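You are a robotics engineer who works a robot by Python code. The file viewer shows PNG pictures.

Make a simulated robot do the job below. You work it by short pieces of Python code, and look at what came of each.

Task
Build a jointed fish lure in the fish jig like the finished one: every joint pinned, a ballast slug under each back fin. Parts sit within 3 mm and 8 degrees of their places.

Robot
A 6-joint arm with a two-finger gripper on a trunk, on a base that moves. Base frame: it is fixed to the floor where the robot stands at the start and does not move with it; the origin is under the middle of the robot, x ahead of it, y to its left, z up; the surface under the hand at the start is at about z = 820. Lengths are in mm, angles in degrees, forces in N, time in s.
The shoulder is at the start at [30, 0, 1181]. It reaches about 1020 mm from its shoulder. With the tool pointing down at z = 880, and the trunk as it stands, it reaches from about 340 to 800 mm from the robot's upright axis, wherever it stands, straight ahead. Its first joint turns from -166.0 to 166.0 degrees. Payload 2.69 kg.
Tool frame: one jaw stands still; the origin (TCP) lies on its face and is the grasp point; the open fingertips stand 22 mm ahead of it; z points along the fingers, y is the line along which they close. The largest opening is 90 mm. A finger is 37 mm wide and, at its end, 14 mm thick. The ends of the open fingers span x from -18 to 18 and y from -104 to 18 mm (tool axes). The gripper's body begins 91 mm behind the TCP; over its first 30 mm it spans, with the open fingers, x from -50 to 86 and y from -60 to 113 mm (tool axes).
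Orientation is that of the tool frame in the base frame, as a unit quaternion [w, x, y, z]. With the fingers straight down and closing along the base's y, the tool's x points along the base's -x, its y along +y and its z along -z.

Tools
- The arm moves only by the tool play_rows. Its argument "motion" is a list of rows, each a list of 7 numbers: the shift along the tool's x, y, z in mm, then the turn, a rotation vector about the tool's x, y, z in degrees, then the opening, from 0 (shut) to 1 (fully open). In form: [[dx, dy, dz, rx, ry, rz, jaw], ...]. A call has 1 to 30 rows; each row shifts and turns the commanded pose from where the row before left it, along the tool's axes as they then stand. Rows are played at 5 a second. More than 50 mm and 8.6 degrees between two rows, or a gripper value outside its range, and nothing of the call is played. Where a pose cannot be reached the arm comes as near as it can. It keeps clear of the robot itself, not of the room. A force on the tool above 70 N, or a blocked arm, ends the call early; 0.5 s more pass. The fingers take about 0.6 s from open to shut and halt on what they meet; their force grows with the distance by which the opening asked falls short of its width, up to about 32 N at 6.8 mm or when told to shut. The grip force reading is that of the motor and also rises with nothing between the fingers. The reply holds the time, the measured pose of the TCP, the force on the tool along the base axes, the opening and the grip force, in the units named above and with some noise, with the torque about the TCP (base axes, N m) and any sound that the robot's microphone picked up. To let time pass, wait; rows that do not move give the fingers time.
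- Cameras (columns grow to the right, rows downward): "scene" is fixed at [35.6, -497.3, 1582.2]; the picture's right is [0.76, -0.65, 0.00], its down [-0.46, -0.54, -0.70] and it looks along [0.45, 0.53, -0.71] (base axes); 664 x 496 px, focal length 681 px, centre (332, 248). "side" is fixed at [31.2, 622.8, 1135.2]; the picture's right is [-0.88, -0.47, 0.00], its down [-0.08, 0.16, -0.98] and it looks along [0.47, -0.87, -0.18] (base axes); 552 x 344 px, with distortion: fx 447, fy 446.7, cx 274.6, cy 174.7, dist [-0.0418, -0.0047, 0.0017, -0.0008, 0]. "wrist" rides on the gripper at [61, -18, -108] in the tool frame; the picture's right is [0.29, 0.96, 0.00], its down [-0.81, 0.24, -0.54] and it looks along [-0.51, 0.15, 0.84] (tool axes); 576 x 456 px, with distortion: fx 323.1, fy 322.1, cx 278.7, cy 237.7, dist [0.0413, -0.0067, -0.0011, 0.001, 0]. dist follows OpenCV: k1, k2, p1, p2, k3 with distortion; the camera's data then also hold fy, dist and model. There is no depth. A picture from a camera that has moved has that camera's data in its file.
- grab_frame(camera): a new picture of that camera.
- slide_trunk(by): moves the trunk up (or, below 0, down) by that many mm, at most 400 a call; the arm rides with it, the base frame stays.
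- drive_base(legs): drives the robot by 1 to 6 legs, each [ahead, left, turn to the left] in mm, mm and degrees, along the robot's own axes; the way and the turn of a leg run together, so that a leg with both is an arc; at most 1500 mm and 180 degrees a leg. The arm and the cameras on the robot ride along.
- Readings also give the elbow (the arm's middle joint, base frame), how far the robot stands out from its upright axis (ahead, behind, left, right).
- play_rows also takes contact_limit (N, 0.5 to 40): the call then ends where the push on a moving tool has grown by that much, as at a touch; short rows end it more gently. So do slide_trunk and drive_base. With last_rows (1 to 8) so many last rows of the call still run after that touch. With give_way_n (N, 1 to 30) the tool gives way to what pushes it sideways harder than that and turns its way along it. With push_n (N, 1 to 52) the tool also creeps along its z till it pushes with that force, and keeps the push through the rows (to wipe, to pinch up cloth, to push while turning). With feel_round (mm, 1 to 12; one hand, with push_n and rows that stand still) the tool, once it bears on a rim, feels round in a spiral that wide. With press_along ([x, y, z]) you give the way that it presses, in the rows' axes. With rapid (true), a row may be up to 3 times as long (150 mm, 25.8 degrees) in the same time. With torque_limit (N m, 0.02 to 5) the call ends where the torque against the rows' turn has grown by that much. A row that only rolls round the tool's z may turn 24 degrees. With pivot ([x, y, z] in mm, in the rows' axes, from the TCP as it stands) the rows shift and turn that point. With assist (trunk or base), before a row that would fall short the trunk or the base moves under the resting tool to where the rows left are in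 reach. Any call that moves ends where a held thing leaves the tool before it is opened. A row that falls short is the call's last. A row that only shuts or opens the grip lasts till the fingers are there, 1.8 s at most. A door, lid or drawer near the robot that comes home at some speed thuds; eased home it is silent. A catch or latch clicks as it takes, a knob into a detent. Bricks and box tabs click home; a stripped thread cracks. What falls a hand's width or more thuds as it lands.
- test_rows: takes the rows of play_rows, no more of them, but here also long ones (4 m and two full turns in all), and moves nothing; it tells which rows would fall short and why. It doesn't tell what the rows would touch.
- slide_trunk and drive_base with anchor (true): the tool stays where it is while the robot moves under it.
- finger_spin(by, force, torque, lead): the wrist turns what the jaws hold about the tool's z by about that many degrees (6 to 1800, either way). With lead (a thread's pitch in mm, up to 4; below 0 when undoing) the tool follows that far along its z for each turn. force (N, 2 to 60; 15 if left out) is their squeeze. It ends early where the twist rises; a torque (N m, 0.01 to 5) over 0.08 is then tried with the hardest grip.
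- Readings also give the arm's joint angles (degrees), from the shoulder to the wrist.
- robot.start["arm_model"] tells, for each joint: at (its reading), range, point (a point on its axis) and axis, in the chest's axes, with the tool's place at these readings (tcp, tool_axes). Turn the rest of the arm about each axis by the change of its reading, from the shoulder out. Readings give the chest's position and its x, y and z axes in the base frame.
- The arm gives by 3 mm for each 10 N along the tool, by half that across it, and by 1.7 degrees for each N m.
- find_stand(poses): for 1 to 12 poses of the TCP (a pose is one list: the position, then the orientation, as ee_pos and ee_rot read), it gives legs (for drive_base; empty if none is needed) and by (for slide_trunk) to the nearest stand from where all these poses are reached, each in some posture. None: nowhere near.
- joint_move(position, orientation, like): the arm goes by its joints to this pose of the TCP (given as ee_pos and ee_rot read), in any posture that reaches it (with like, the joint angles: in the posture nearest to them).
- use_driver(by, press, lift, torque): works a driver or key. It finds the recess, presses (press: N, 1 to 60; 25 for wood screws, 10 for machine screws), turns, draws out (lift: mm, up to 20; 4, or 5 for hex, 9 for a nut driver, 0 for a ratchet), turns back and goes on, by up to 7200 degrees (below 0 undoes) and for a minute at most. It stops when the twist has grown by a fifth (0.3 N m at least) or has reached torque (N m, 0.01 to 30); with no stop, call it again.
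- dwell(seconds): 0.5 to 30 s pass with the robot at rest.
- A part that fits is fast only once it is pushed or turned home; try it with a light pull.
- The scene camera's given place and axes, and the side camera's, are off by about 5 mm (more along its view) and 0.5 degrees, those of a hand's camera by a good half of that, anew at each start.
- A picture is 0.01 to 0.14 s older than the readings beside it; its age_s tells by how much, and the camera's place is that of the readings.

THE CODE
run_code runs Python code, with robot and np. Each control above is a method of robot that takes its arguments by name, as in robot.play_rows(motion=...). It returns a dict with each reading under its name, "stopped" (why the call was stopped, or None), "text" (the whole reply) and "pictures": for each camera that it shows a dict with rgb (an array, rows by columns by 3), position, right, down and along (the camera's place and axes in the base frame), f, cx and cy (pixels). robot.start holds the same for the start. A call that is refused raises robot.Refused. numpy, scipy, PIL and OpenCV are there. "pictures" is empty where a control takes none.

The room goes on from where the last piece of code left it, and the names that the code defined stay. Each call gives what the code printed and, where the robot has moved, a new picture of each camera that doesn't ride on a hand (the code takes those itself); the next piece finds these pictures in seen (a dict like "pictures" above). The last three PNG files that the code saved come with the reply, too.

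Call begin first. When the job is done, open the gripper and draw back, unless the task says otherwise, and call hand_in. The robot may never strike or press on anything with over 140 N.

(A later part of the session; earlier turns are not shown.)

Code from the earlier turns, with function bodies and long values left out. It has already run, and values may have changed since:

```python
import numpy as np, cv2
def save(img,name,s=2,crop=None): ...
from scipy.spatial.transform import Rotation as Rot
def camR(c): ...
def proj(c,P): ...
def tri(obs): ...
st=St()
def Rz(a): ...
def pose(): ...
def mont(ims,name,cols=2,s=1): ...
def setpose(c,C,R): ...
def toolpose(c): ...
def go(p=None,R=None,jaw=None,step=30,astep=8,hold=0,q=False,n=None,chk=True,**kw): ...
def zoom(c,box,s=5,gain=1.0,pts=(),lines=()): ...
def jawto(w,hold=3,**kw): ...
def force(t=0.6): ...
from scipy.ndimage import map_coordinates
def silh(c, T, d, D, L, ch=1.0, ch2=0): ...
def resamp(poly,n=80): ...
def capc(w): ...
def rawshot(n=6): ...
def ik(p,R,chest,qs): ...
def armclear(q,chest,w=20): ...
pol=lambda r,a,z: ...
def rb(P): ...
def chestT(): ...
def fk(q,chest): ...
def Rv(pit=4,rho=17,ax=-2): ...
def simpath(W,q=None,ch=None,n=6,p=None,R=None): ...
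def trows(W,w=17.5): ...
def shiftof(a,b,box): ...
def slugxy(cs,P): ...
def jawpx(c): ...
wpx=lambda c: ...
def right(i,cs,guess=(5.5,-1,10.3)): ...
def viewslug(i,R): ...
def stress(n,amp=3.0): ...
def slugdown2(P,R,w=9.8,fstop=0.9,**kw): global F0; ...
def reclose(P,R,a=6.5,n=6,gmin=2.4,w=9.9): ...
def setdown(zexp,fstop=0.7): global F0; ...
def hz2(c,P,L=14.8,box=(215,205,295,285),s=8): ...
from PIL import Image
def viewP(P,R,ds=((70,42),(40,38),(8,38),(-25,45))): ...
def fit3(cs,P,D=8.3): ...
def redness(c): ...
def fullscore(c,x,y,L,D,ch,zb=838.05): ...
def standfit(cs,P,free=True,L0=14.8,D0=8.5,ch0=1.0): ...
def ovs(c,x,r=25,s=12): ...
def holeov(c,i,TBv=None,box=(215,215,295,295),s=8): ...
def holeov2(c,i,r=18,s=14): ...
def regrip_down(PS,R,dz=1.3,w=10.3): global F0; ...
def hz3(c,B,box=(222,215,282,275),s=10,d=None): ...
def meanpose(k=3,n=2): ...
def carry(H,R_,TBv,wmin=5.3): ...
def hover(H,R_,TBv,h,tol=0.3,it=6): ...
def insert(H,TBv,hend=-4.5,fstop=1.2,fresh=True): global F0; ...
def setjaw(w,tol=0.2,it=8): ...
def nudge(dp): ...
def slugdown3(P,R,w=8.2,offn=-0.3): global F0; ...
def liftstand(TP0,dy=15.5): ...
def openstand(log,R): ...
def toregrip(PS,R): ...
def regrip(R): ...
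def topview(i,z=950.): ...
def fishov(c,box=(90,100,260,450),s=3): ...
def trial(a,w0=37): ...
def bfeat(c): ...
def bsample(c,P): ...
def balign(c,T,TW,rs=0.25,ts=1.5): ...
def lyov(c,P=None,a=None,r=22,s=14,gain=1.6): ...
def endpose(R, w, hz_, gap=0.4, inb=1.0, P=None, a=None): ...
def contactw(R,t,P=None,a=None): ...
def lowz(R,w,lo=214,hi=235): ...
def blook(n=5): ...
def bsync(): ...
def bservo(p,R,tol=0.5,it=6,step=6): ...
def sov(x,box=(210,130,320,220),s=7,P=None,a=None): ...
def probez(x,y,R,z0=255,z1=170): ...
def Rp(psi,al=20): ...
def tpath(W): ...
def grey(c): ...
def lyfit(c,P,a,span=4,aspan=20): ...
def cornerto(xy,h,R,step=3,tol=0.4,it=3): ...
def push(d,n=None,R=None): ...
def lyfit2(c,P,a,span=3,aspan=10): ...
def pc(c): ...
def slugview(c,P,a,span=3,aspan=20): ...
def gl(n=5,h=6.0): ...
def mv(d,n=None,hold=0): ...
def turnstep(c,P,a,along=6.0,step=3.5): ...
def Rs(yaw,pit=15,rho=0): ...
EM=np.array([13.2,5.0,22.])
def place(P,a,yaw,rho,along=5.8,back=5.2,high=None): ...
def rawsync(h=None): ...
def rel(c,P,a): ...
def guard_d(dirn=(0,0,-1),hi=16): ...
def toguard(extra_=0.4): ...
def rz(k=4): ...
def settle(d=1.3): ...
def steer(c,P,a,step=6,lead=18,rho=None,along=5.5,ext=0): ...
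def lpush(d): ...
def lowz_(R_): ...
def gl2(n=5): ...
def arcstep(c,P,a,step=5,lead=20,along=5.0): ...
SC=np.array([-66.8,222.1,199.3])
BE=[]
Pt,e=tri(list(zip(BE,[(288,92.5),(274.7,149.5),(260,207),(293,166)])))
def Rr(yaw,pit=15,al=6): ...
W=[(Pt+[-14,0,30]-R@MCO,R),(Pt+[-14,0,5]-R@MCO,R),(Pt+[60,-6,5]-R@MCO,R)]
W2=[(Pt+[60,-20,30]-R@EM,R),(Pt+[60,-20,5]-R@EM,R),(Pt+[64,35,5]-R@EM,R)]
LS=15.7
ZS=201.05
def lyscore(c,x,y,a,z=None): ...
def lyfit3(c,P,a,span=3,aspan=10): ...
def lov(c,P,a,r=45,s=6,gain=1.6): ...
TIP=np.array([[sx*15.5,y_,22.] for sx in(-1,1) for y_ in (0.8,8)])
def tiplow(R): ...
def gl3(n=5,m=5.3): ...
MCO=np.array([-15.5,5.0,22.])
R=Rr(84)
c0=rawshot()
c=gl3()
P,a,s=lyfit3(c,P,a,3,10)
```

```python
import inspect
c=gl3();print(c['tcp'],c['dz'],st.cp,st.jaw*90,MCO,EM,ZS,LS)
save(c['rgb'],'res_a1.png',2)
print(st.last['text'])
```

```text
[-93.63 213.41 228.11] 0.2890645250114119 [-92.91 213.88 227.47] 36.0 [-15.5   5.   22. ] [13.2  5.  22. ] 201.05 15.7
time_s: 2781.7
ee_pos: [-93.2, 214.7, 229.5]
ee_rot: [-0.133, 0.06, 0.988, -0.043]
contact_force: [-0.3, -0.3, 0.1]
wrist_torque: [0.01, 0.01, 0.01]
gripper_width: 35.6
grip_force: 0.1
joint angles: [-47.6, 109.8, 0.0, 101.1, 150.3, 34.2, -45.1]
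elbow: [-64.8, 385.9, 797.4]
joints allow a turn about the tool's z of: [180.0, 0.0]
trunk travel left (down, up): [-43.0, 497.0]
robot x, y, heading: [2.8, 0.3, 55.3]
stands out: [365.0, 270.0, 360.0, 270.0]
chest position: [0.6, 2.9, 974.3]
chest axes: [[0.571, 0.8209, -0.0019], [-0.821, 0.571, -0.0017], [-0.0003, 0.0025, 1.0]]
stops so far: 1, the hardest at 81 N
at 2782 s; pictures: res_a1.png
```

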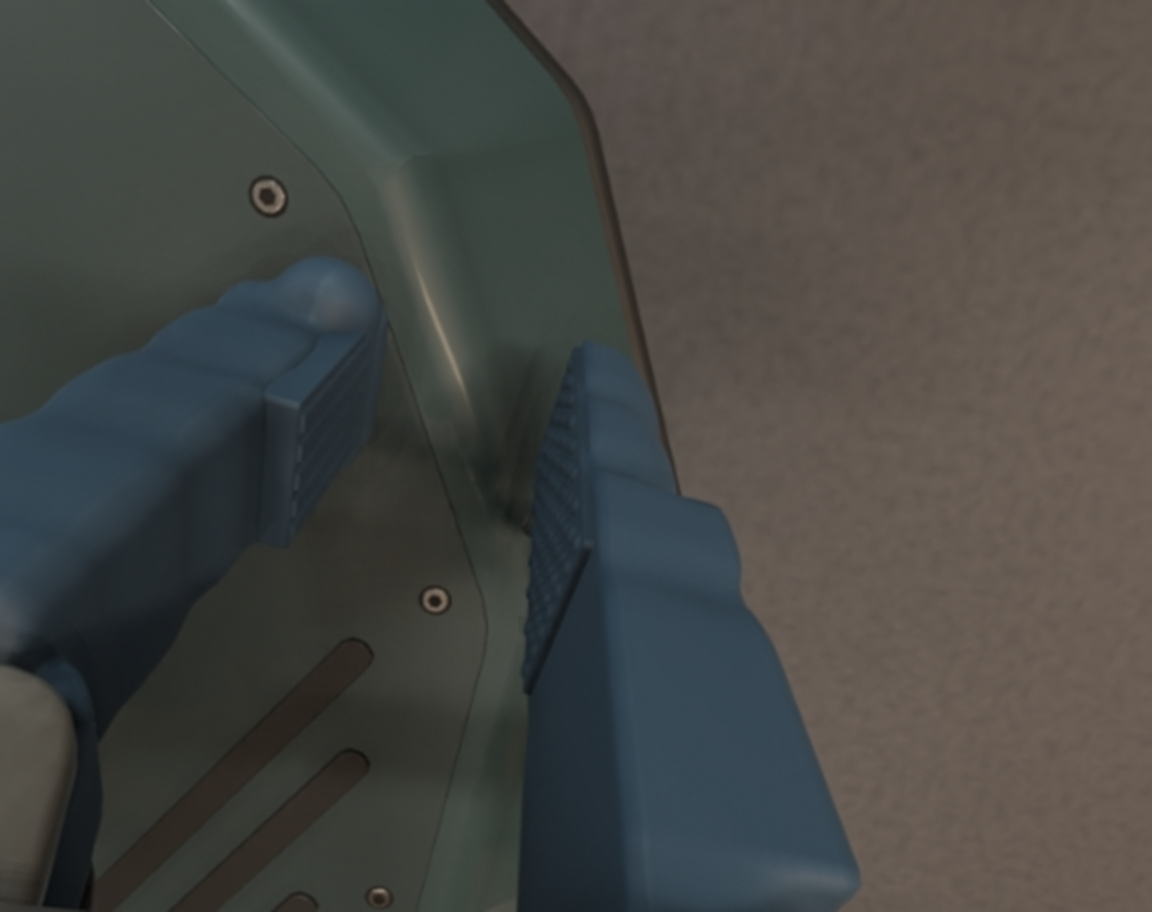

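```python
u=Rz(84)[:,0];v=Rz(-6)[:,0]
mv(u*5.0);settle();mv([0,0,0.15]);c0=gl3();print('M',(c0['tcp']+c0['tR']@MCO).round(1),c0['dz'])
mv(v*11);c1=gl3();print('M',(c1['tcp']+c1['tR']@MCO).round(1),c1['dz'])
mv(v*12);c2=gl3();print('M',(c2['tcp']+c2['tR']@MCO).round(1),c2['dz'])
mont([zoom(c,(220,190,320,310),5,1.8) for c in (c0,c1,c2)],'res_a2.png',3)
```

```text
M [-83.9 219.1 202.5] -0.10169727690350783
M [-77.5 218.3 202.5] 0.12910086221262418
M [-66.5 216.2 202.5] -0.9330541925101556
at 2791 s; pictures: scene, side, res_a2.png
```

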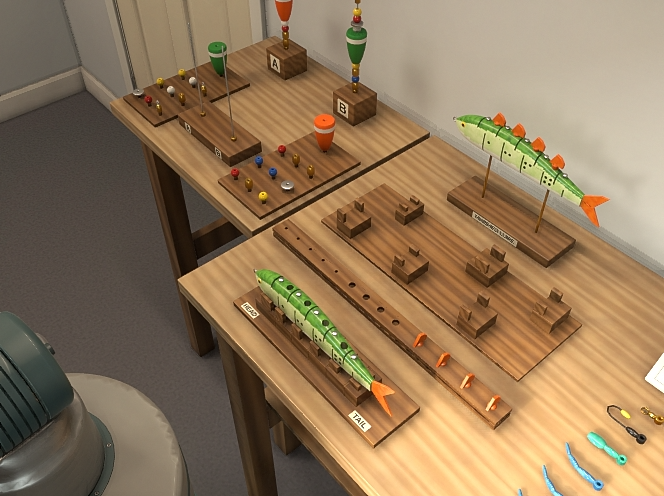

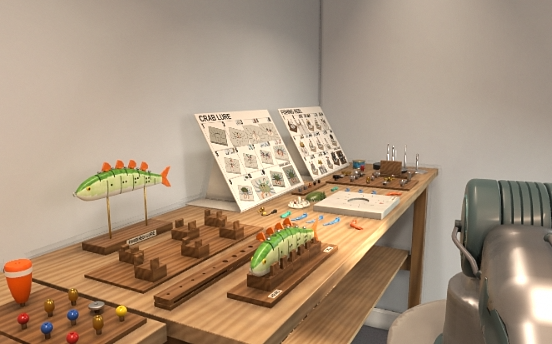

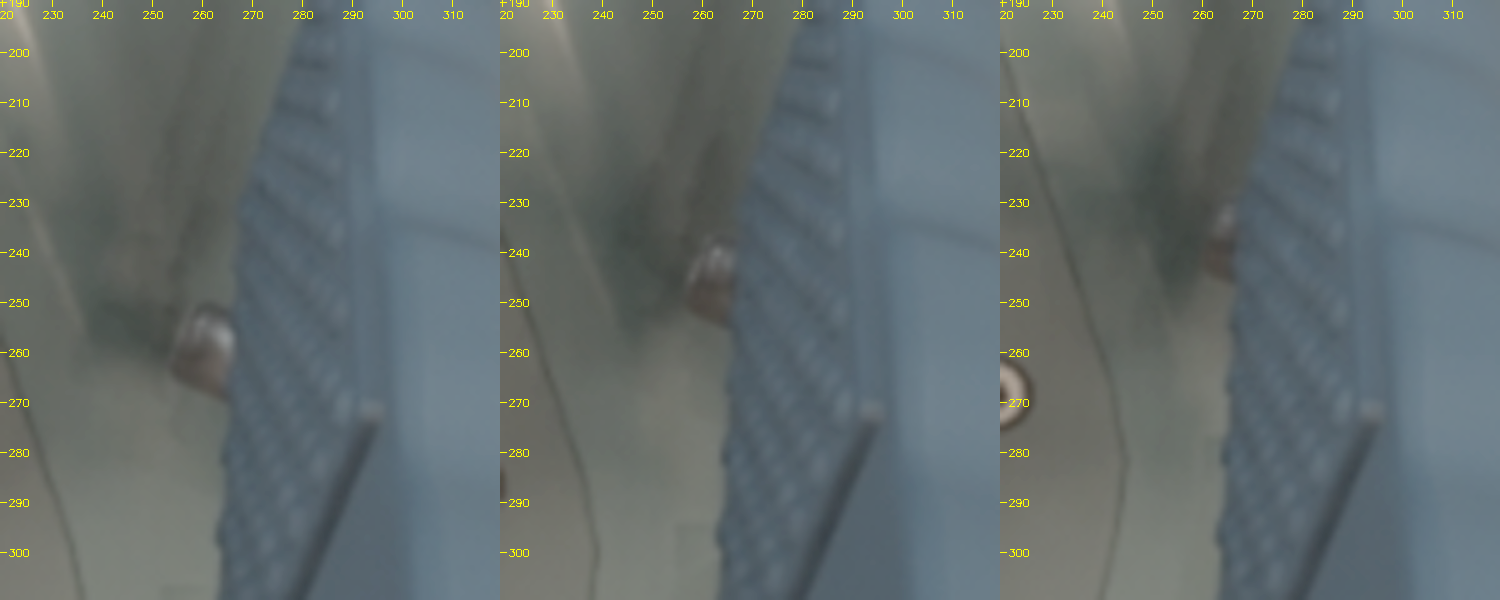

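```python
cs=[c2]
for k in range(2):
    settle();mv([0,0,0.3]);mv(v*12);c=gl3();cs.append(c);print('M',(c['tcp']+c['tR']@MCO).round(1),round(c['dz'],2), st.last['joint angles'])
ims=[]
for c in cs:
    M=c['tcp']+c['tR']@MCO;P=np.r_[(M+v*4.25)[:2],ZS];ims.append(lov(c,P,84,40,6,1.8))
mont(ims,'res_a3.png',3)
```

```text
M [-57.8 216.3 202.5] -0.48 [-40.4, 110.0, 0.0, 101.3, 149.4, 32.7, -51.4]
M [-48.4 214.1 202.5] -0.08 [-37.9, 110.1, 0.0, 101.5, 149.2, 32.2, -53.7]
at 2800 s; pictures: scene, side, res_a3.png
```

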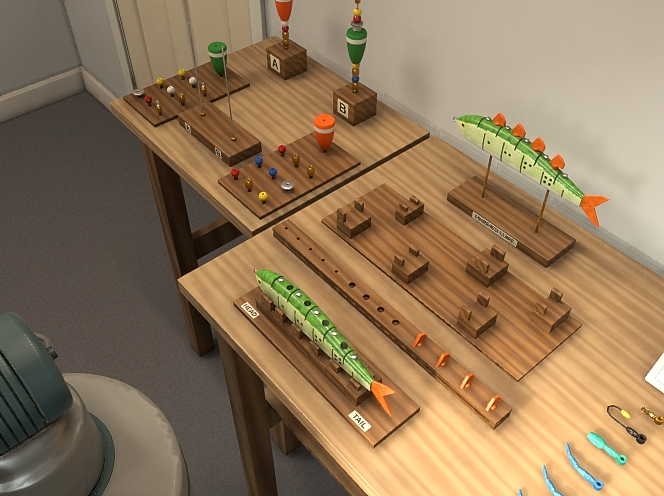

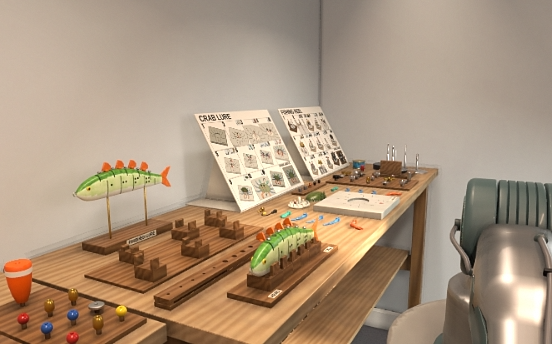

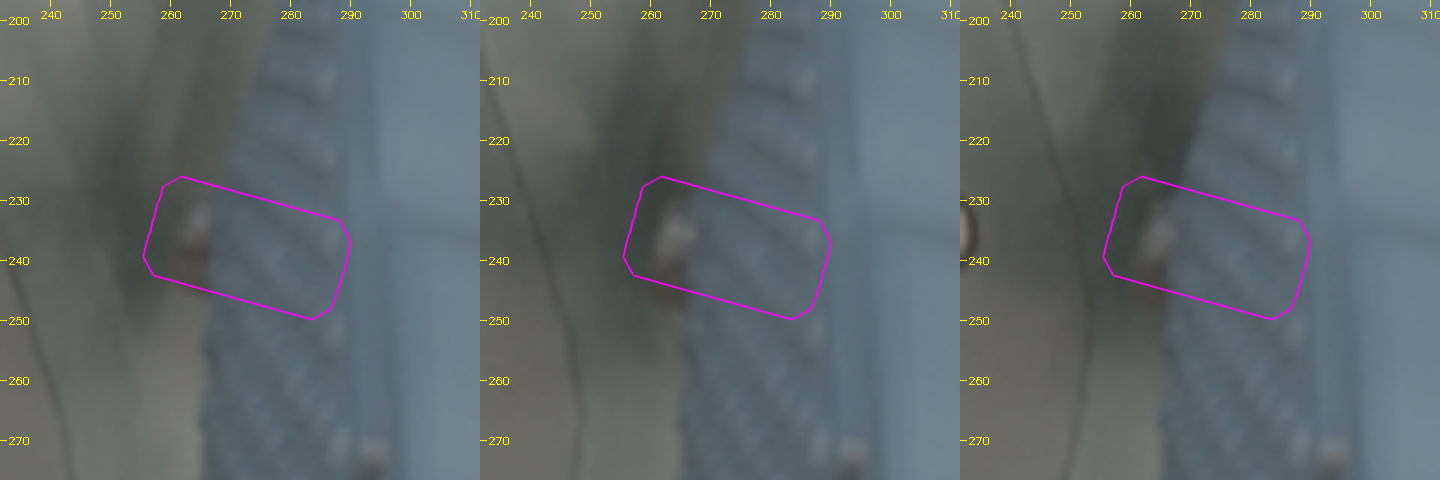

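```python
mv([0,0,0.3]);mv(-v*2);mv(u*1.7);cs=[]
for k in range(3):
    settle();mv([0,0,0.3]);mv(v*13);c=gl3();cs.append(c);print('M',(c['tcp']+c['tR']@MCO).round(1),round(c['dz'],2), st.last['joint angles'])
ims=[]
for c in cs:
    M=c['tcp']+c['tR']@MCO;P=np.r_[(M+v*4.25)[:2],ZS];ims.append(lov(c,P,84,40,6,1.8))
mont(ims,'res_a4.png',3)
```

```text
M [-37.5 215.1 202.5] 0.01 [-35.0, 110.1, 0.0, 101.6, 148.9, 31.5, -56.3]
M [-26.5 215.  202.5] -0.5 [-31.7, 110.1, 0.0, 101.5, 148.5, 30.5, -59.0]
M [-13.8 212.8 202.5] 0.12 [-28.3, 110.0, 0.0, 101.6, 148.3, 29.6, -62.1]
at 2815 s; pictures: scene, side, res_a4.png
```

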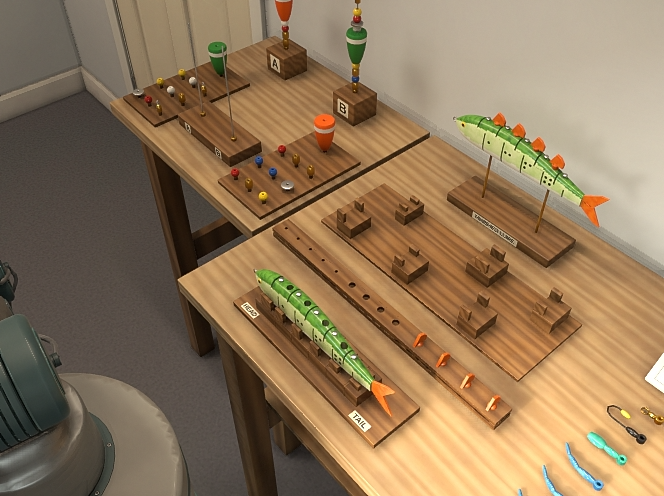

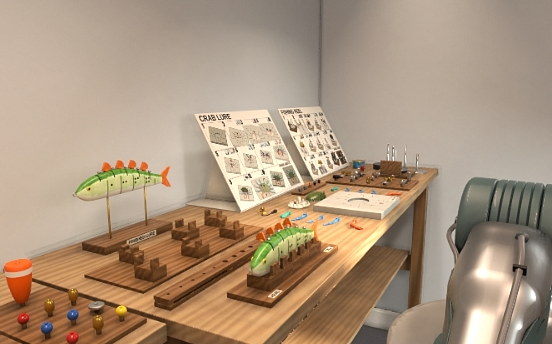

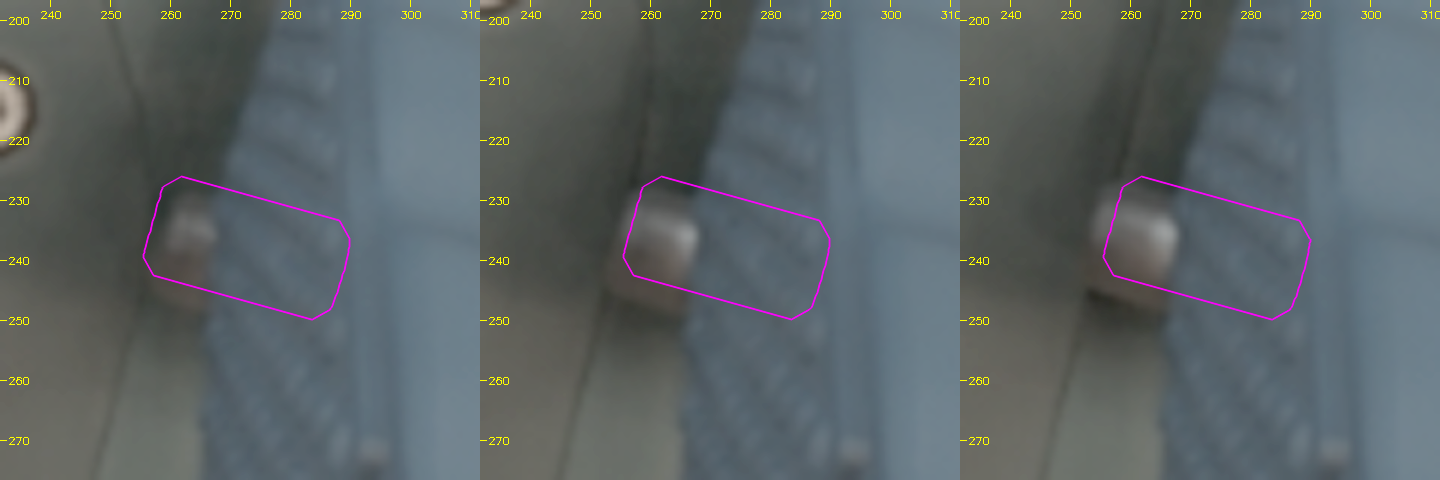

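```python
mv([0,0,0.3]);mv(-v*2);mv(-u*4.5);cs=[];v2=Rz(-9)[:,0]
for k in range(3):
    settle();mv([0,0,0.3]);mv(v2*12);c=gl3();cs.append(c);print('M',(c['tcp']+c['tR']@MCO).round(1),round(c['dz'],2), st.last['joint angles'])
ims=[]
for c in cs:
    M=c['tcp']+c['tR']@MCO;P=np.r_[(M+v*4.25)[:2],ZS];ims.append(lov(c,P,84,40,6,1.8))
mont(ims,'res_a5.png',3)
```

```text
M [ -4.4 208.2 202.5] -0.19 [-25.7, 110.3, 0.0, 101.9, 148.7, 29.4, -65.1]
M [  6.1 206.4 202.5] 0.44 [-22.4, 110.3, 0.0, 101.8, 148.5, 28.4, -68.1]
M [ 17.2 206.8 202.5] 0.37 [-19.5, 110.3, 0.0, 101.5, 148.2, 27.3, -70.6]
at 2831 s; pictures: scene, side, res_a5.png
```

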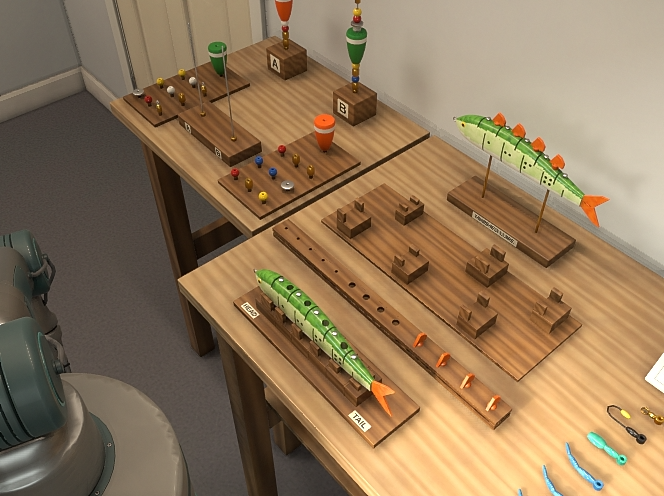

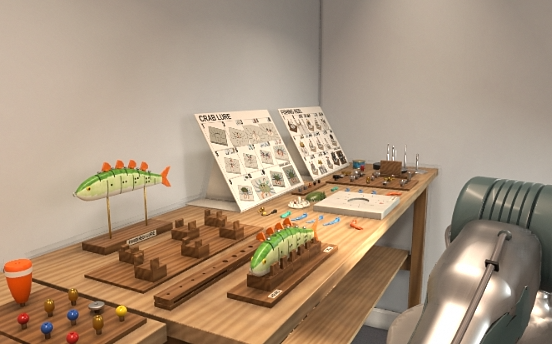

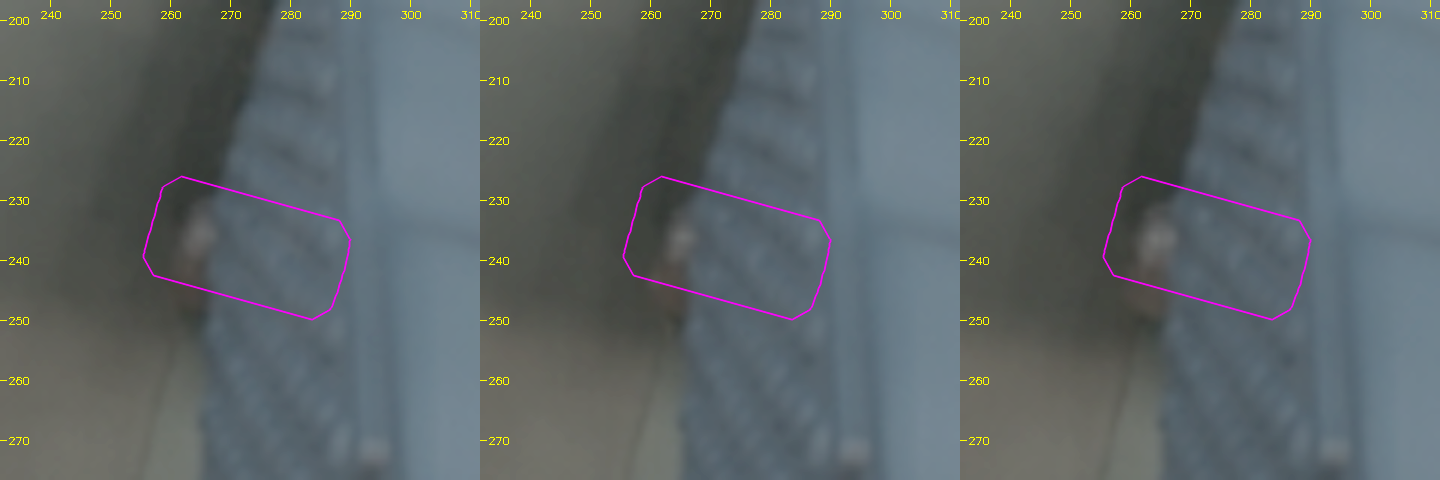

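```python
mv([0,0,0.5]);mv(-v*5);go(st.cp+[0,0,25],step=5,q=True,chk=False,contact_limit=5);force(0.5);pm,Rm=pose();print(pm,st.cp,np.degrees(Rot.from_matrix(Rm@st.cR.T).as_rotvec()))
st.cp=pm
PS_=np.array([21.5,208,ZS]);aS=83
RX=Rv(15,-6,-7);print(RX.round(2),RX@EM)
uu=Rz(aS)[:,0]
Pt=PS_-uu*(LS/2+6)+[0,0,26]-RX@EM;print(Pt)
W=[((st.cp+Pt)/2+[0,0,5],Rv(0,-6,38)),(Pt,RX)]
simpath(W);print(tpath(W))
W2=W+[(Pt+[0,0,-22],RX),(Pt+[0,0,-22]+uu*65,RX)];simpath(W2);print(tpath(W2))
```

```text
[  2.4 206.7 253.1] [ 19.46 202.39 256.12] [ 0.2  -0.   -0.19]
[[ 0.09  0.99 -0.13]
 [ 0.96 -0.12 -0.24]
 [-0.26 -0.1  -0.96]] [  3.24   6.71 -25.05]
[ 16.58 187.54 252.1 ]
   [  9. 197. 258.] [-27. 107.   0. 108. 164.  30. -33.] e 13.7 min q5 30 dq 8 {'fore-drum': 16, 'wrist-drum': 14}
   [ 17. 188. 252.] [-27. 106.   0. 104. 160.  16.  17.] e 12.4 min q5 16 dq 10 {'fore-drum': 25, 'wrist-drum': 22}
([1, 2], 'would fall short: row 1, 2 (row 1: joint 4 at its end (1 is at the shoulder); short by 5.0 mm and 13.0 degrees; another posture of the arm reaches the last pose; with assist the robot looks for a plac')
   [  9. 197. 258.] [-27. 107.   0. 108. 164.  30. -33.] e 13.7 min q5 30 dq 8 {'fore-drum': 16, 'wrist-drum': 14}
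   [ 17. 188. 252.] [-27. 106.   0. 104. 160.  16.  17.] e 12.4 min q5 16 dq 10 {'fore-drum': 25, 'wrist-drum': 22}
   [ 17. 188. 230.] [-27. 109.   0. 100. 158.  15.  19.] e 0.0 min q5 15 dq 1 {}
   [ 24. 252. 230.] [-27. 106.   0.  94. 131.   7.  47.] e 0.0 min q5 7 dq 8 {}
([1, 2, 3, 4], 'would fall short: row 1, 2 (row 1: joint 4 at its end (1 is at the shoulder); short by 5.0 mm and 13.0 degrees; another posture of the arm reaches the last pose; with assist the robot looks for a plac')
at 2835 s; pictures: scene, side
```

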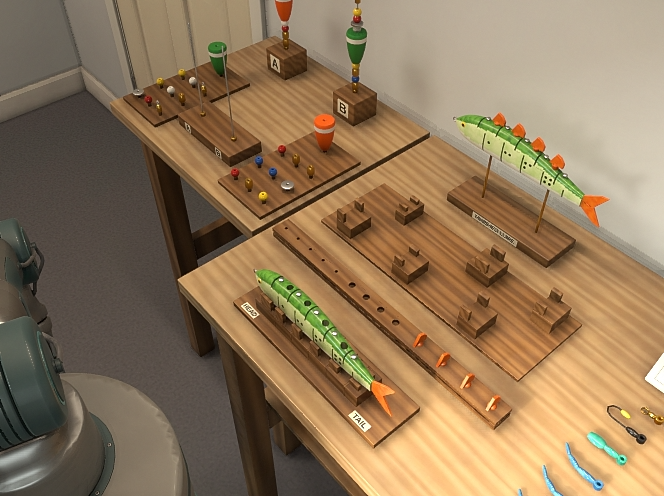

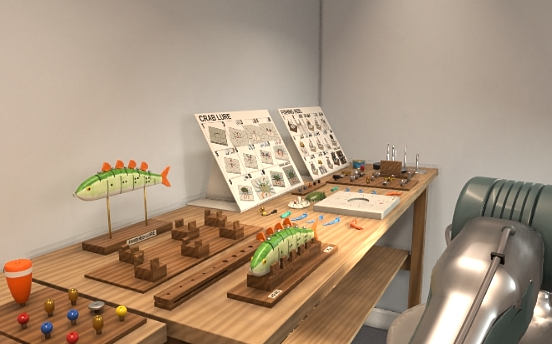

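```python
print([j['range'] for j in robot.start['arm_model']['joints']] if 'joints' in robot.start['arm_model'] else robot.start['arm_model'])
q0=np.array(st.last['joint angles']);ch=chestT()[0]
for pit in (10,15,20,25):
  for rho in (-6,):
    RX=Rv(pit,rho,-7);print('pit',pit,'tiplow',round(tiplow(RX),1))
    q=np.array([-27,109,0,100,158,15,19.])
    for s,h in ((-6,12),(-6,1),(20,1),(40,1),(60,1)):
        Pt=PS_+uu*(-LS/2+s)+[0,0,h]-RX@EM
        q,e=ik(Pt,RX,ch,q);print('   ',s,h,q.round(0),round(e,1),{k:v for k,v in armclear(q,ch,36).items() if v<30})
```

```text
{'at': [1.61, 6.22, 0.0, 124.19, -0.01, 49.53, -1.6], 'range': [[-164.0, 164.0], [-84.0, 118.0], [0.0, 0.0], [2.0, 147.0], [-164.0, 164.0], [-115.0, 115.0], [-172.0, 172.0]], 'point': [[28.0, 0.1, -172.4], [27.6, 0.1, 0.7], [40.5, -0.3, 121.7], [110.0, -2.2, 399.8], [226.9, -5.5, 352.5], [421.1, -11.0, 187.8], [421.3, -11.0, 117.8]], 'axis': [[0.002, -0.0001, -1.0], [0.0281, 0.9996, 0.0], [0.0, 0.0, 0.0], [0.0281, 0.9996, 0.0], [0.7624, -0.0214, -0.6467], [0.028, 0.9996, -0.0001], [0.0031, -0.0002, -1.0]], 'slides': [False, False, False, False, False, False, False], 'tcp': [421.8, -11.0, -50.2], 'tool_axes': [[-1.0, 0.0, -0.0031], [0.0, 1.0, -0.0002], [0.0031, -0.0002, -1.0]]}
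pit 10 tiplow -25.1
    -6 12 [-26. 109.   0. 104. 164.  23.  12.] 2.1 {}
    -6 1 [-26. 110.   0. 102. 164.  22.  12.] 1.5 {}
    20 1 [-27. 109.   0. 100. 162.  19.  14.] 0.0 {}
    40 1 [-27. 108.   0.  98. 160.  17.  17.] 0.0 {}
    60 1 [-27. 107.   0.  96. 156.  14.  22.] 0.0 {}
pit 15 tiplow -26.0
    -6 12 [-27. 108.   0. 102. 159.  15.  18.] 0.0 {}
    -6 1 [-27. 109.   0.  99. 158.  15.  19.] 0.0 {}
    20 1 [-27. 108.   0.  97. 151.  12.  26.] 0.0 {}
    40 1 [-27. 107.   0.  95. 143.   9.  35.] 0.0 {}
    60 1 [-27. 107.   0.  93. 129.   7.  48.] 0.0 {}
pit 20 tiplow -26.7
    -6 12 [-27. 108.   0.  99. 138.   8.  39.] 0.0 {}
    -6 1 [-27. 109.   0.  96. 135.   8.  42.] 0.0 {}
    20 1 [-27. 108.   0.  94. 108.   6.  69.] 0.0 {}
    40 1 [-27. 107.   0.  92.  79.   6.  98.] 0.0 {}
    60 1 [-27. 107.   0.  89.  54.   7. 123.] 0.0 {}
pit 25 tiplow -27.2
    -6 12 [-27. 108.   0.  95.  66.   6. 112.] 0.0 {}
    -6 1 [-27. 109.   0.  93.  60.   6. 117.] 0.0 {}
    20 1 [-27. 108.   0.  90.  38.   9. 139.] 0.0 {}
    40 1 [-27. 108.   0.  88.  29.  11. 149.] 0.0 {}
    60 1 [-27. 107.   0.  85.  23.  14. 154.] 0.0 {}
at 2835 s; pictures: none, as the robot has not moved
```

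```python
def jpath(P,R,qs,n=6,lift=0):
    ch=chestT()[0];q0=np.array(st.last['joint angles']);q0,_=ik(st.cp,st.cR,ch,q0);q1,e=ik(np.array(P,float),R,ch,qs);W=[]
    for a in np.linspace(0,1,n+1)[1:]:
        p,Q,_=fk(q0+(q1-q0)*a,ch);W.append((p+[0,0,lift*np.sin(np.pi*a)],Q))
    print('q1',q1.round(0),'e',round(e,1));return W
RX=Rv(15,-6,-7)
Pt=PS_-uu*(LS/2+3)+[0,0,20]-RX@EM
W=jpath(Pt,RX,[-27,109,0,100,158,15,19.])
for p,Q in W: print(p.round(0),'tip low',round(p[2]+tiplow(Q)-(ZS-4.2),1))
simpath(W,n=2);print(tpath(W))
```

```text
q1 [-27. 107.   0. 103. 159.  16.  18.] e 0.0
[  5. 204. 251.] tip low 28.5
[  8. 201. 249.] tip low 27.7
[ 11. 198. 248.] tip low 27.7
[ 13. 196. 247.] tip low 25.4
[ 15. 193. 246.] tip low 23.9
[ 17. 191. 246.] tip low 23.3
   [  5. 204. 251.] [-22. 107.   0. 105. 151.  26. -56.] e 0.0 min q5 26 dq 7 {}
   [  8. 201. 249.] [-23. 107.   0. 105. 152.  24. -41.] e 0.0 min q5 24 dq 7 {}
   [ 11. 198. 248.] [-24. 107.   0. 104. 154.  22. -26.] e 0.0 min q5 22 dq 7 {}
   [ 13. 196. 247.] [-25. 107.   0. 104. 156.  20. -12.] e 0.0 min q5 20 dq 7 {}
   [ 15. 193. 246.] [-26. 107.   0. 103. 157.  18.   3.] e 0.0 min q5 18 dq 8 {}
   [ 17. 191. 246.] [-27. 107.   0. 103. 159.  16.  18.] e 0.0 min q5 16 dq 8 {}
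([1, 2, 3, 4, 5, 6], 'every row is in reach')
at 2835 s; pictures: scene, side
```

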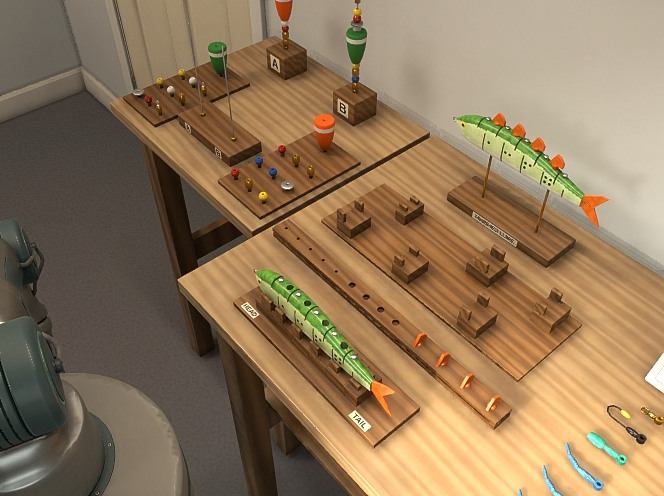

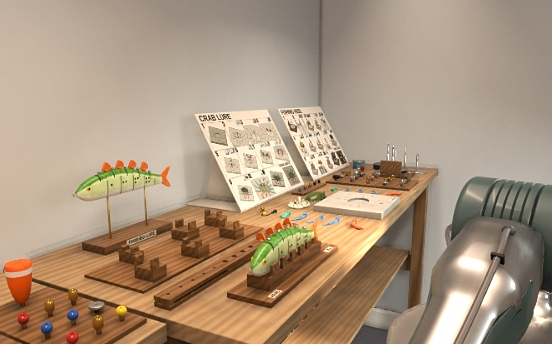

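```python
for p,Q in W: go(p,Q,step=10,astep=4,q=True,contact_limit=5)
force(0.6);print(st.last['joint angles'],st.last['ee_pos'],st.cp)
c=rawshot(6);P,a,s=lyfit3(c,PS_,83,5,10);print(P,a,s,c['tcp']+c['tR']@EM)
save(c['rgb'],'res_a6.png',2);Image.fromarray(lov(c,P,a,45,8,1.8)).save('res_a7.png')
```

```text
[-26.9, 106.6, 0.0, 103.4, 159.5, 16.0, 17.0] [17.0, 189.6, 247.0] [ 16.94 190.52 246.1 ]
[ 24.19 206.22 201.05] 84.00826990630324 0.1934967339038849 [ 21.53 195.87 220.42]
at 2844 s; pictures: scene, side, res_a6.png, res_a7.png
```

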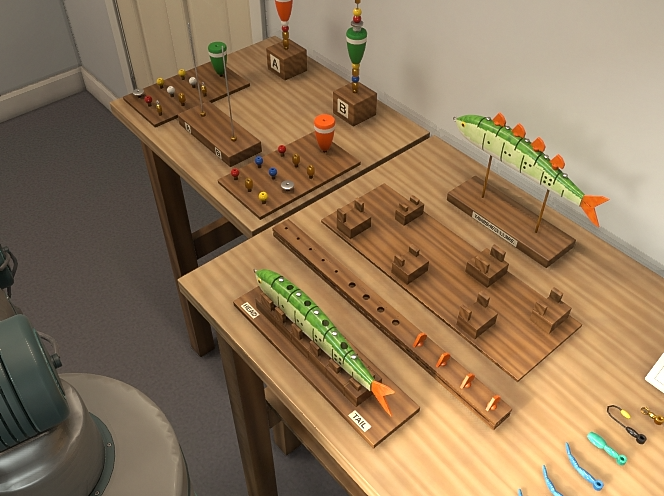

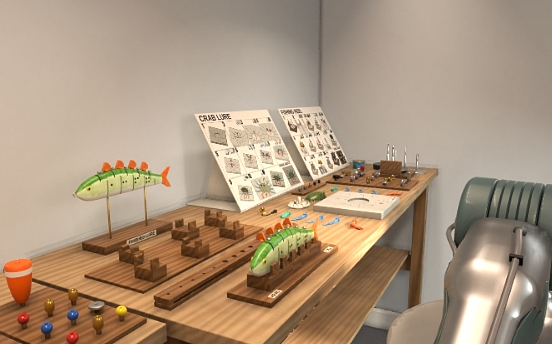

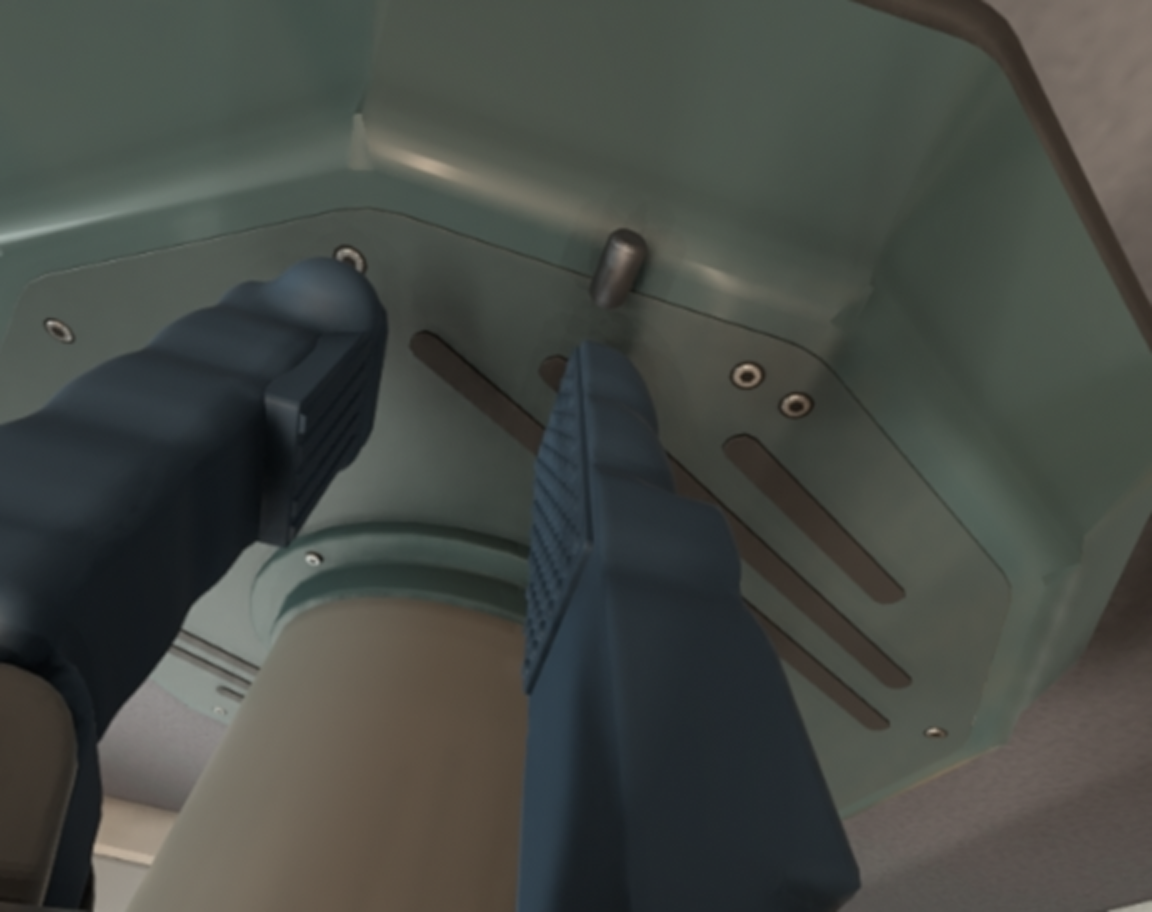

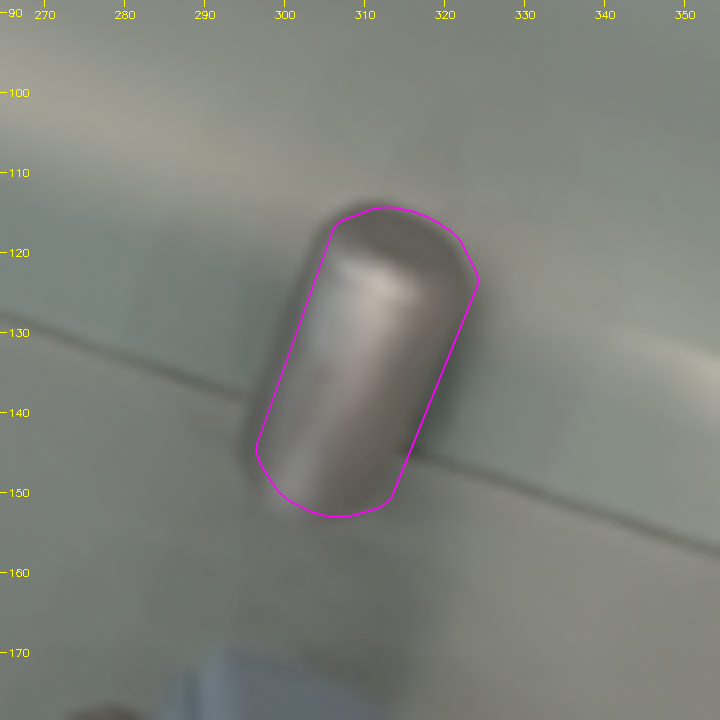

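```python
PS_=P.copy();aS=a;uu=Rz(aS)[:,0];vv=Rz(aS-90)[:,0]
E=c['tcp']+c['tR']@EM;T_=PS_-uu*(LS/2+9);d=T_-E;d[2]=0;print(d)
go(st.cp+d,step=3,q=True,contact_limit=3);go(st.cp+[0,0,-8],step=2,q=True,contact_limit=3)
print('guard',toguard());force(0.5);st.cp=pose()[0]
def see(P,a,span=3,asp=10):
    c=gl3();P,a,s=lyfit3(c,P,a,span,asp);E=c['tcp']+c['tR']@EM;u=Rz(a)[:,0];v=Rz(a-90)[:,0];d=P-E
    print('slug',P[:2].round(1),'a',round(a,1),'r',round(np.hypot(P[0],P[1]+5),1),'s',round(s,2),'| gap',round(d@u-LS/2,1),'side',round(d@v,1),'dz',round(c['dz'],1),'q',np.round(st.last['joint angles'])[4:]);return c,P,a,d@u-LS/2,d@v
c,P,a,g,sd=see(PS_,aS);ims=[lov(c,P,a,45,5,1.8)]
mv([0,0,0.3]);mv(vv*sd);settle();mv([0,0,0.3]);mv(uu*(g-2));c,P,a,g,sd=see(P,a);ims.append(lov(c,P,a,45,5,1.8))
mv(uu*6);c,P,a,g,sd=see(P+uu*2,a);ims.append(lov(c,P,a,45,5,1.8))
mont(ims,'res_a8.png',3)
```

```text
[ 0.9  -6.41  0.  ]
guard 10.075
slug [ 23.1 206.4] a 87.7 r 212.7 s 0.18 | gap 7.7 side 1.1 dz -0.7 q [159.  16.  17.]
slug [ 22.2 207.7] a 82.1 r 213.8 s 0.16 | gap 2.3 side -2.2 dz -0.2 q [159.  15.  17.]
slug [ 22.9 210.9] a 84.6 r 217.1 s 0.16 | gap 1.9 side -0.8 dz -0.4 q [158.  14.  18.]
at 2854 s; pictures: scene, side, res_a8.png
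```

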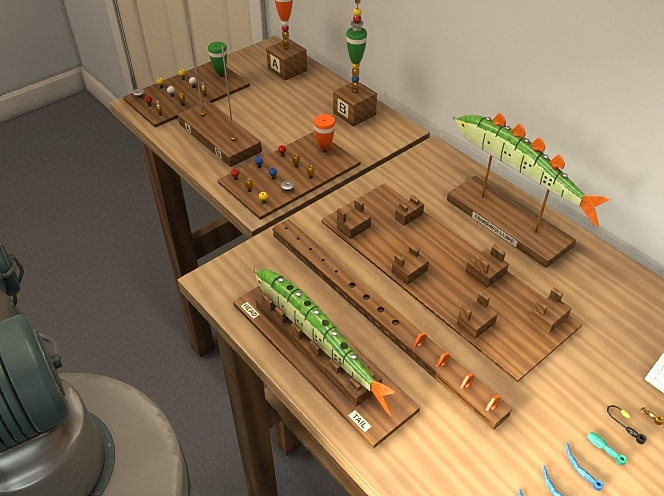

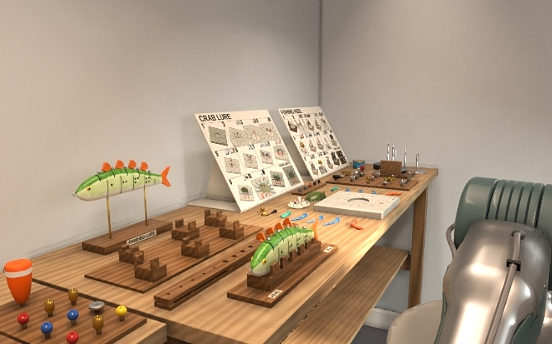

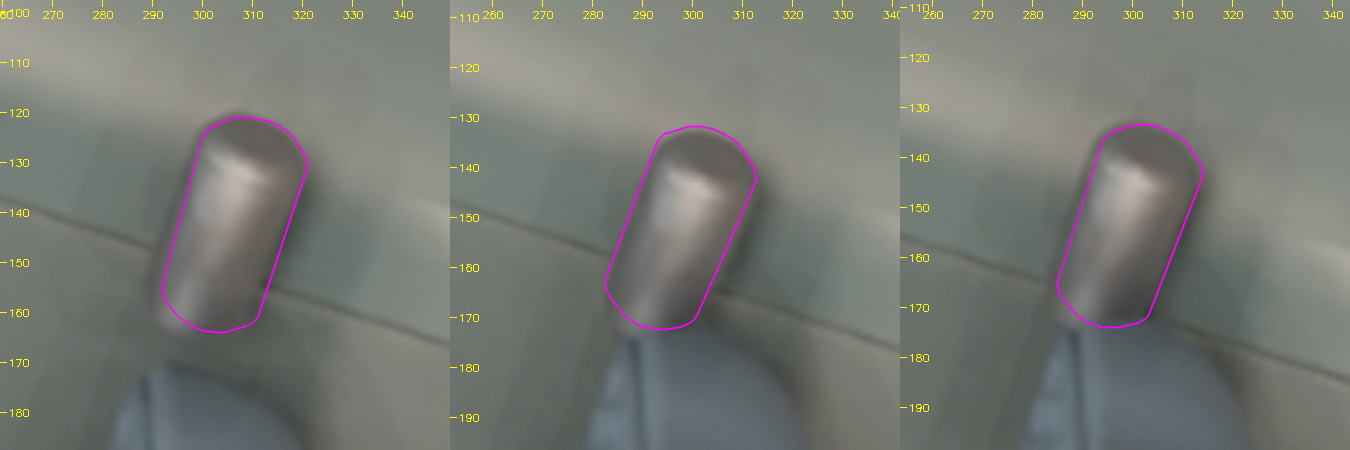

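```python
uu=Rz(84)[:,0];vv=Rz(-6)[:,0];ims=[]
def step(L,P,a):
    global c
    E=c['tcp']+c['tR']@EM;sd=(P-E)@vv
    settle();mv([0,0,0.3]);mv(uu*L+vv*np.clip(sd*0.5,-1,1));c,P,a,g,sd=see(P+uu*L*0.8,a,3);ims.append(lov(c,P,a,45,4,1.8));return P,a,g,sd
for k in range(4):
    P,a,g,sd=step(8,P,a)
    if abs(a-84)>10 or abs(sd)>3 or np.hypot(P[0],P[1]+5)>244: break
mont(ims,'res_a9.png',4)
```

```text
slug [ 24.2 215.9] a 78.1 r 222.2 s 0.16 | gap 1.5 side -1.8 dz 0.2 q [156.  14.  21.]
slug [ 24.7 225.8] a 92.6 r 232.1 s 0.15 | gap 1.9 side 2.1 dz -0.1 q [153.  12.  23.]
slug [ 25.2 234.5] a 88.9 r 240.8 s 0.16 | gap 1.7 side 1.5 dz 0.2 q [151.  12.  26.]
slug [ 25.3 241.4] a 86.7 r 247.7 s 0.16 | gap 2.3 side -0.1 dz -0.9 q [148.  11.  29.]
at 2868 s; pictures: scene, side, res_a9.png
```

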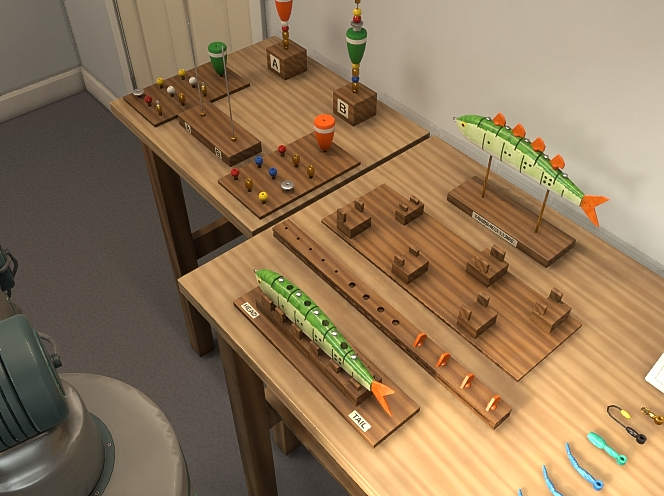

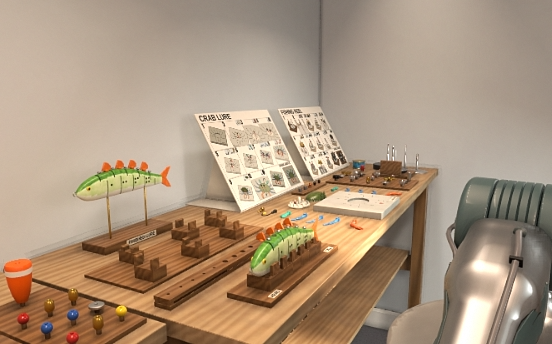

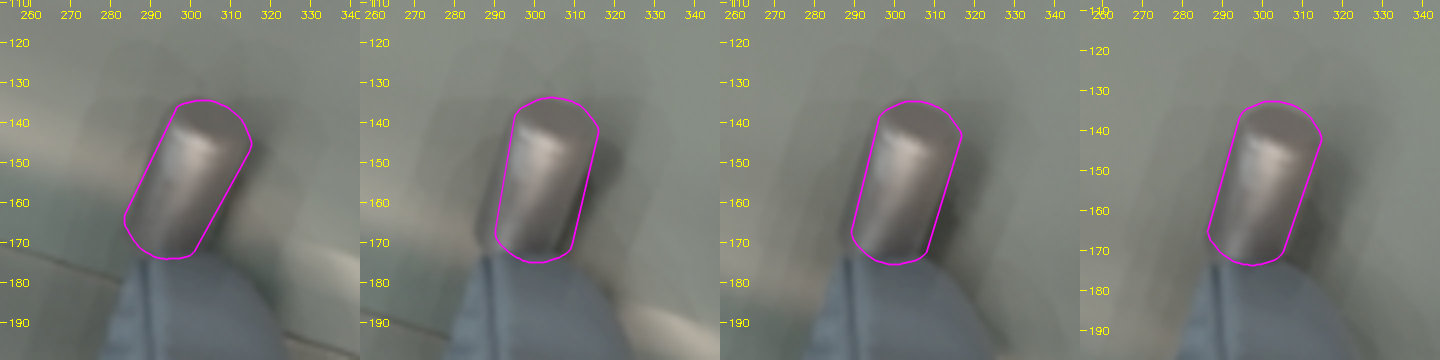

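```python
mv([0,0,0.3]);mv(-uu*3);force(0.5);st.cp=pose()[0];print(st.cp,st.last['joint angles'])
ch=chestT()[0];top=ZS-4.25
AX=np.array([0,-5,0.])
for al in (20,24,28):
    R=Rp(84,al);rel=(R@capc(15))[2];Pp=AX+pol(284,84,top+12.3-rel)
    for qs in ([-27,107,0,95,140,10,110.],[-27,107,0,95,40,10,-150.],[-27,107,0,95,0,10,-100.],[-27,107,0,95,0,-10,-100.],[-27,107,0,95,140,10,-60.]):
        q,e=ik(Pp,R,ch,qs)
        if e<0.5: print(al,Pp.round(1),q.round(0),round(e,1),{k:v for k,v in armclear(q,ch,20).items() if v<30})
print(Rp(84,24).round(2))
```

```text
[ 20.5 222.8 227.4] [-27.0, 107.3, 0.0, 97.0, 149.0, 10.9, 28.0]
20 [ 29.7 277.4 207.9] [-31. 109.   0.  83.   6.   8.  86.] 0.0 {}
24 [ 29.7 277.4 206.3] [-31. 110.   0.  79.   4.  15.  89.] 0.0 {}
28 [ 29.7 277.4 204.7] [-31. 111.   0.  75.   3.  22.  89.] 0.0 {}
[[-0.99  0.1  -0.04]
 [ 0.1   0.91 -0.4 ]
 [ 0.   -0.41 -0.91]]
at 2871 s; pictures: scene, side
```

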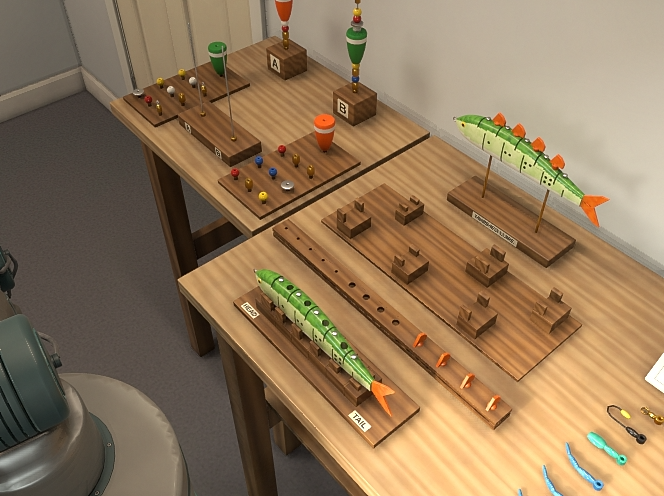

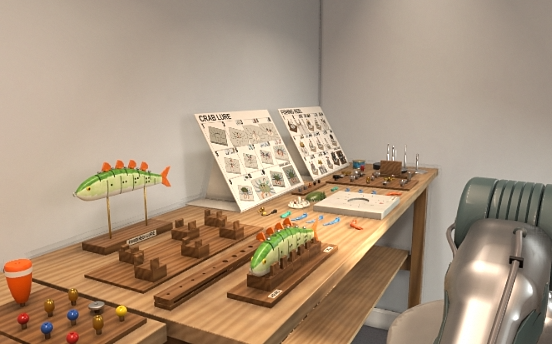

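```python
def jpath2(p0,R0,q0,P,R,qs,n=8):
    ch=chestT()[0];q0,_=ik(p0,R0,ch,q0);q1,e=ik(np.array(P,float),R,ch,qs);W=[]
    for a in np.linspace(0,1,n+1)[1:]:
        p,Q,_=fk(q0+(q1-q0)*a,ch);W.append((p,Q))
    return W
R24=Rp(84,24);p0=st.cp+[0,0,22];Pp=AX+pol(295,84,top+38)
W=[(p0,st.cR)]+jpath2(p0,st.cR,st.last['joint angles'],Pp,R24,[-31,110,0,79,4,15,89.],10)
for p,Q in W: print(p.round(0),round(p[2]+tiplow(Q)-top,1),round(p[2]+(Q@capc(36))[2]-7-top,1))
def ok(W,w): return 'every row' in trows(W,w)[1]
print(trows(W,36))
def bis(f,lo,hi,n=6):
    # f(lo) True, f(hi) False
    for i in range(n):
        m=(lo+hi)/2
        if f(m): lo=m
        else: hi=m
    return (lo+hi)/2
for z in (top+16,top+12):
    r=bis(lambda r:ok(W+[(AX+pol(295,84,z),R24),(AX+pol(r,84,z),R24)],36),295,270);print('z',z,'r limit',round(r,1),'(+3.3 tol)',round(r+3.3,1),'tip r',round(r+3.3-22*np.sin(np.radians(24)),1))
```

```text
[ 20. 223. 249.] 26.6 40.7
[ 10. 235. 247.] 23.8 41.4
[  0. 244. 245.] 22.4 42.9
[ -7. 250. 244.] 22.0 44.8
[-11. 255. 244.] 22.1 46.5
[-13. 258. 244.] 22.2 47.8
[-10. 260. 243.] 22.1 48.3
[ -4. 264. 242.] 21.3 47.7
[  5. 269. 240.] 19.8 46.0
[ 17. 277. 238.] 17.6 43.2
[ 31. 288. 235.] 14.6 39.5
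(11, 'every row is in reach')
z 212.8 r limit 286.2 (+3.3 tol) 289.5 tip r 280.6
z 208.8 r limit 286.2 (+3.3 tol) 289.5 tip r 280.6
at 2871 s; pictures: scene, side
```

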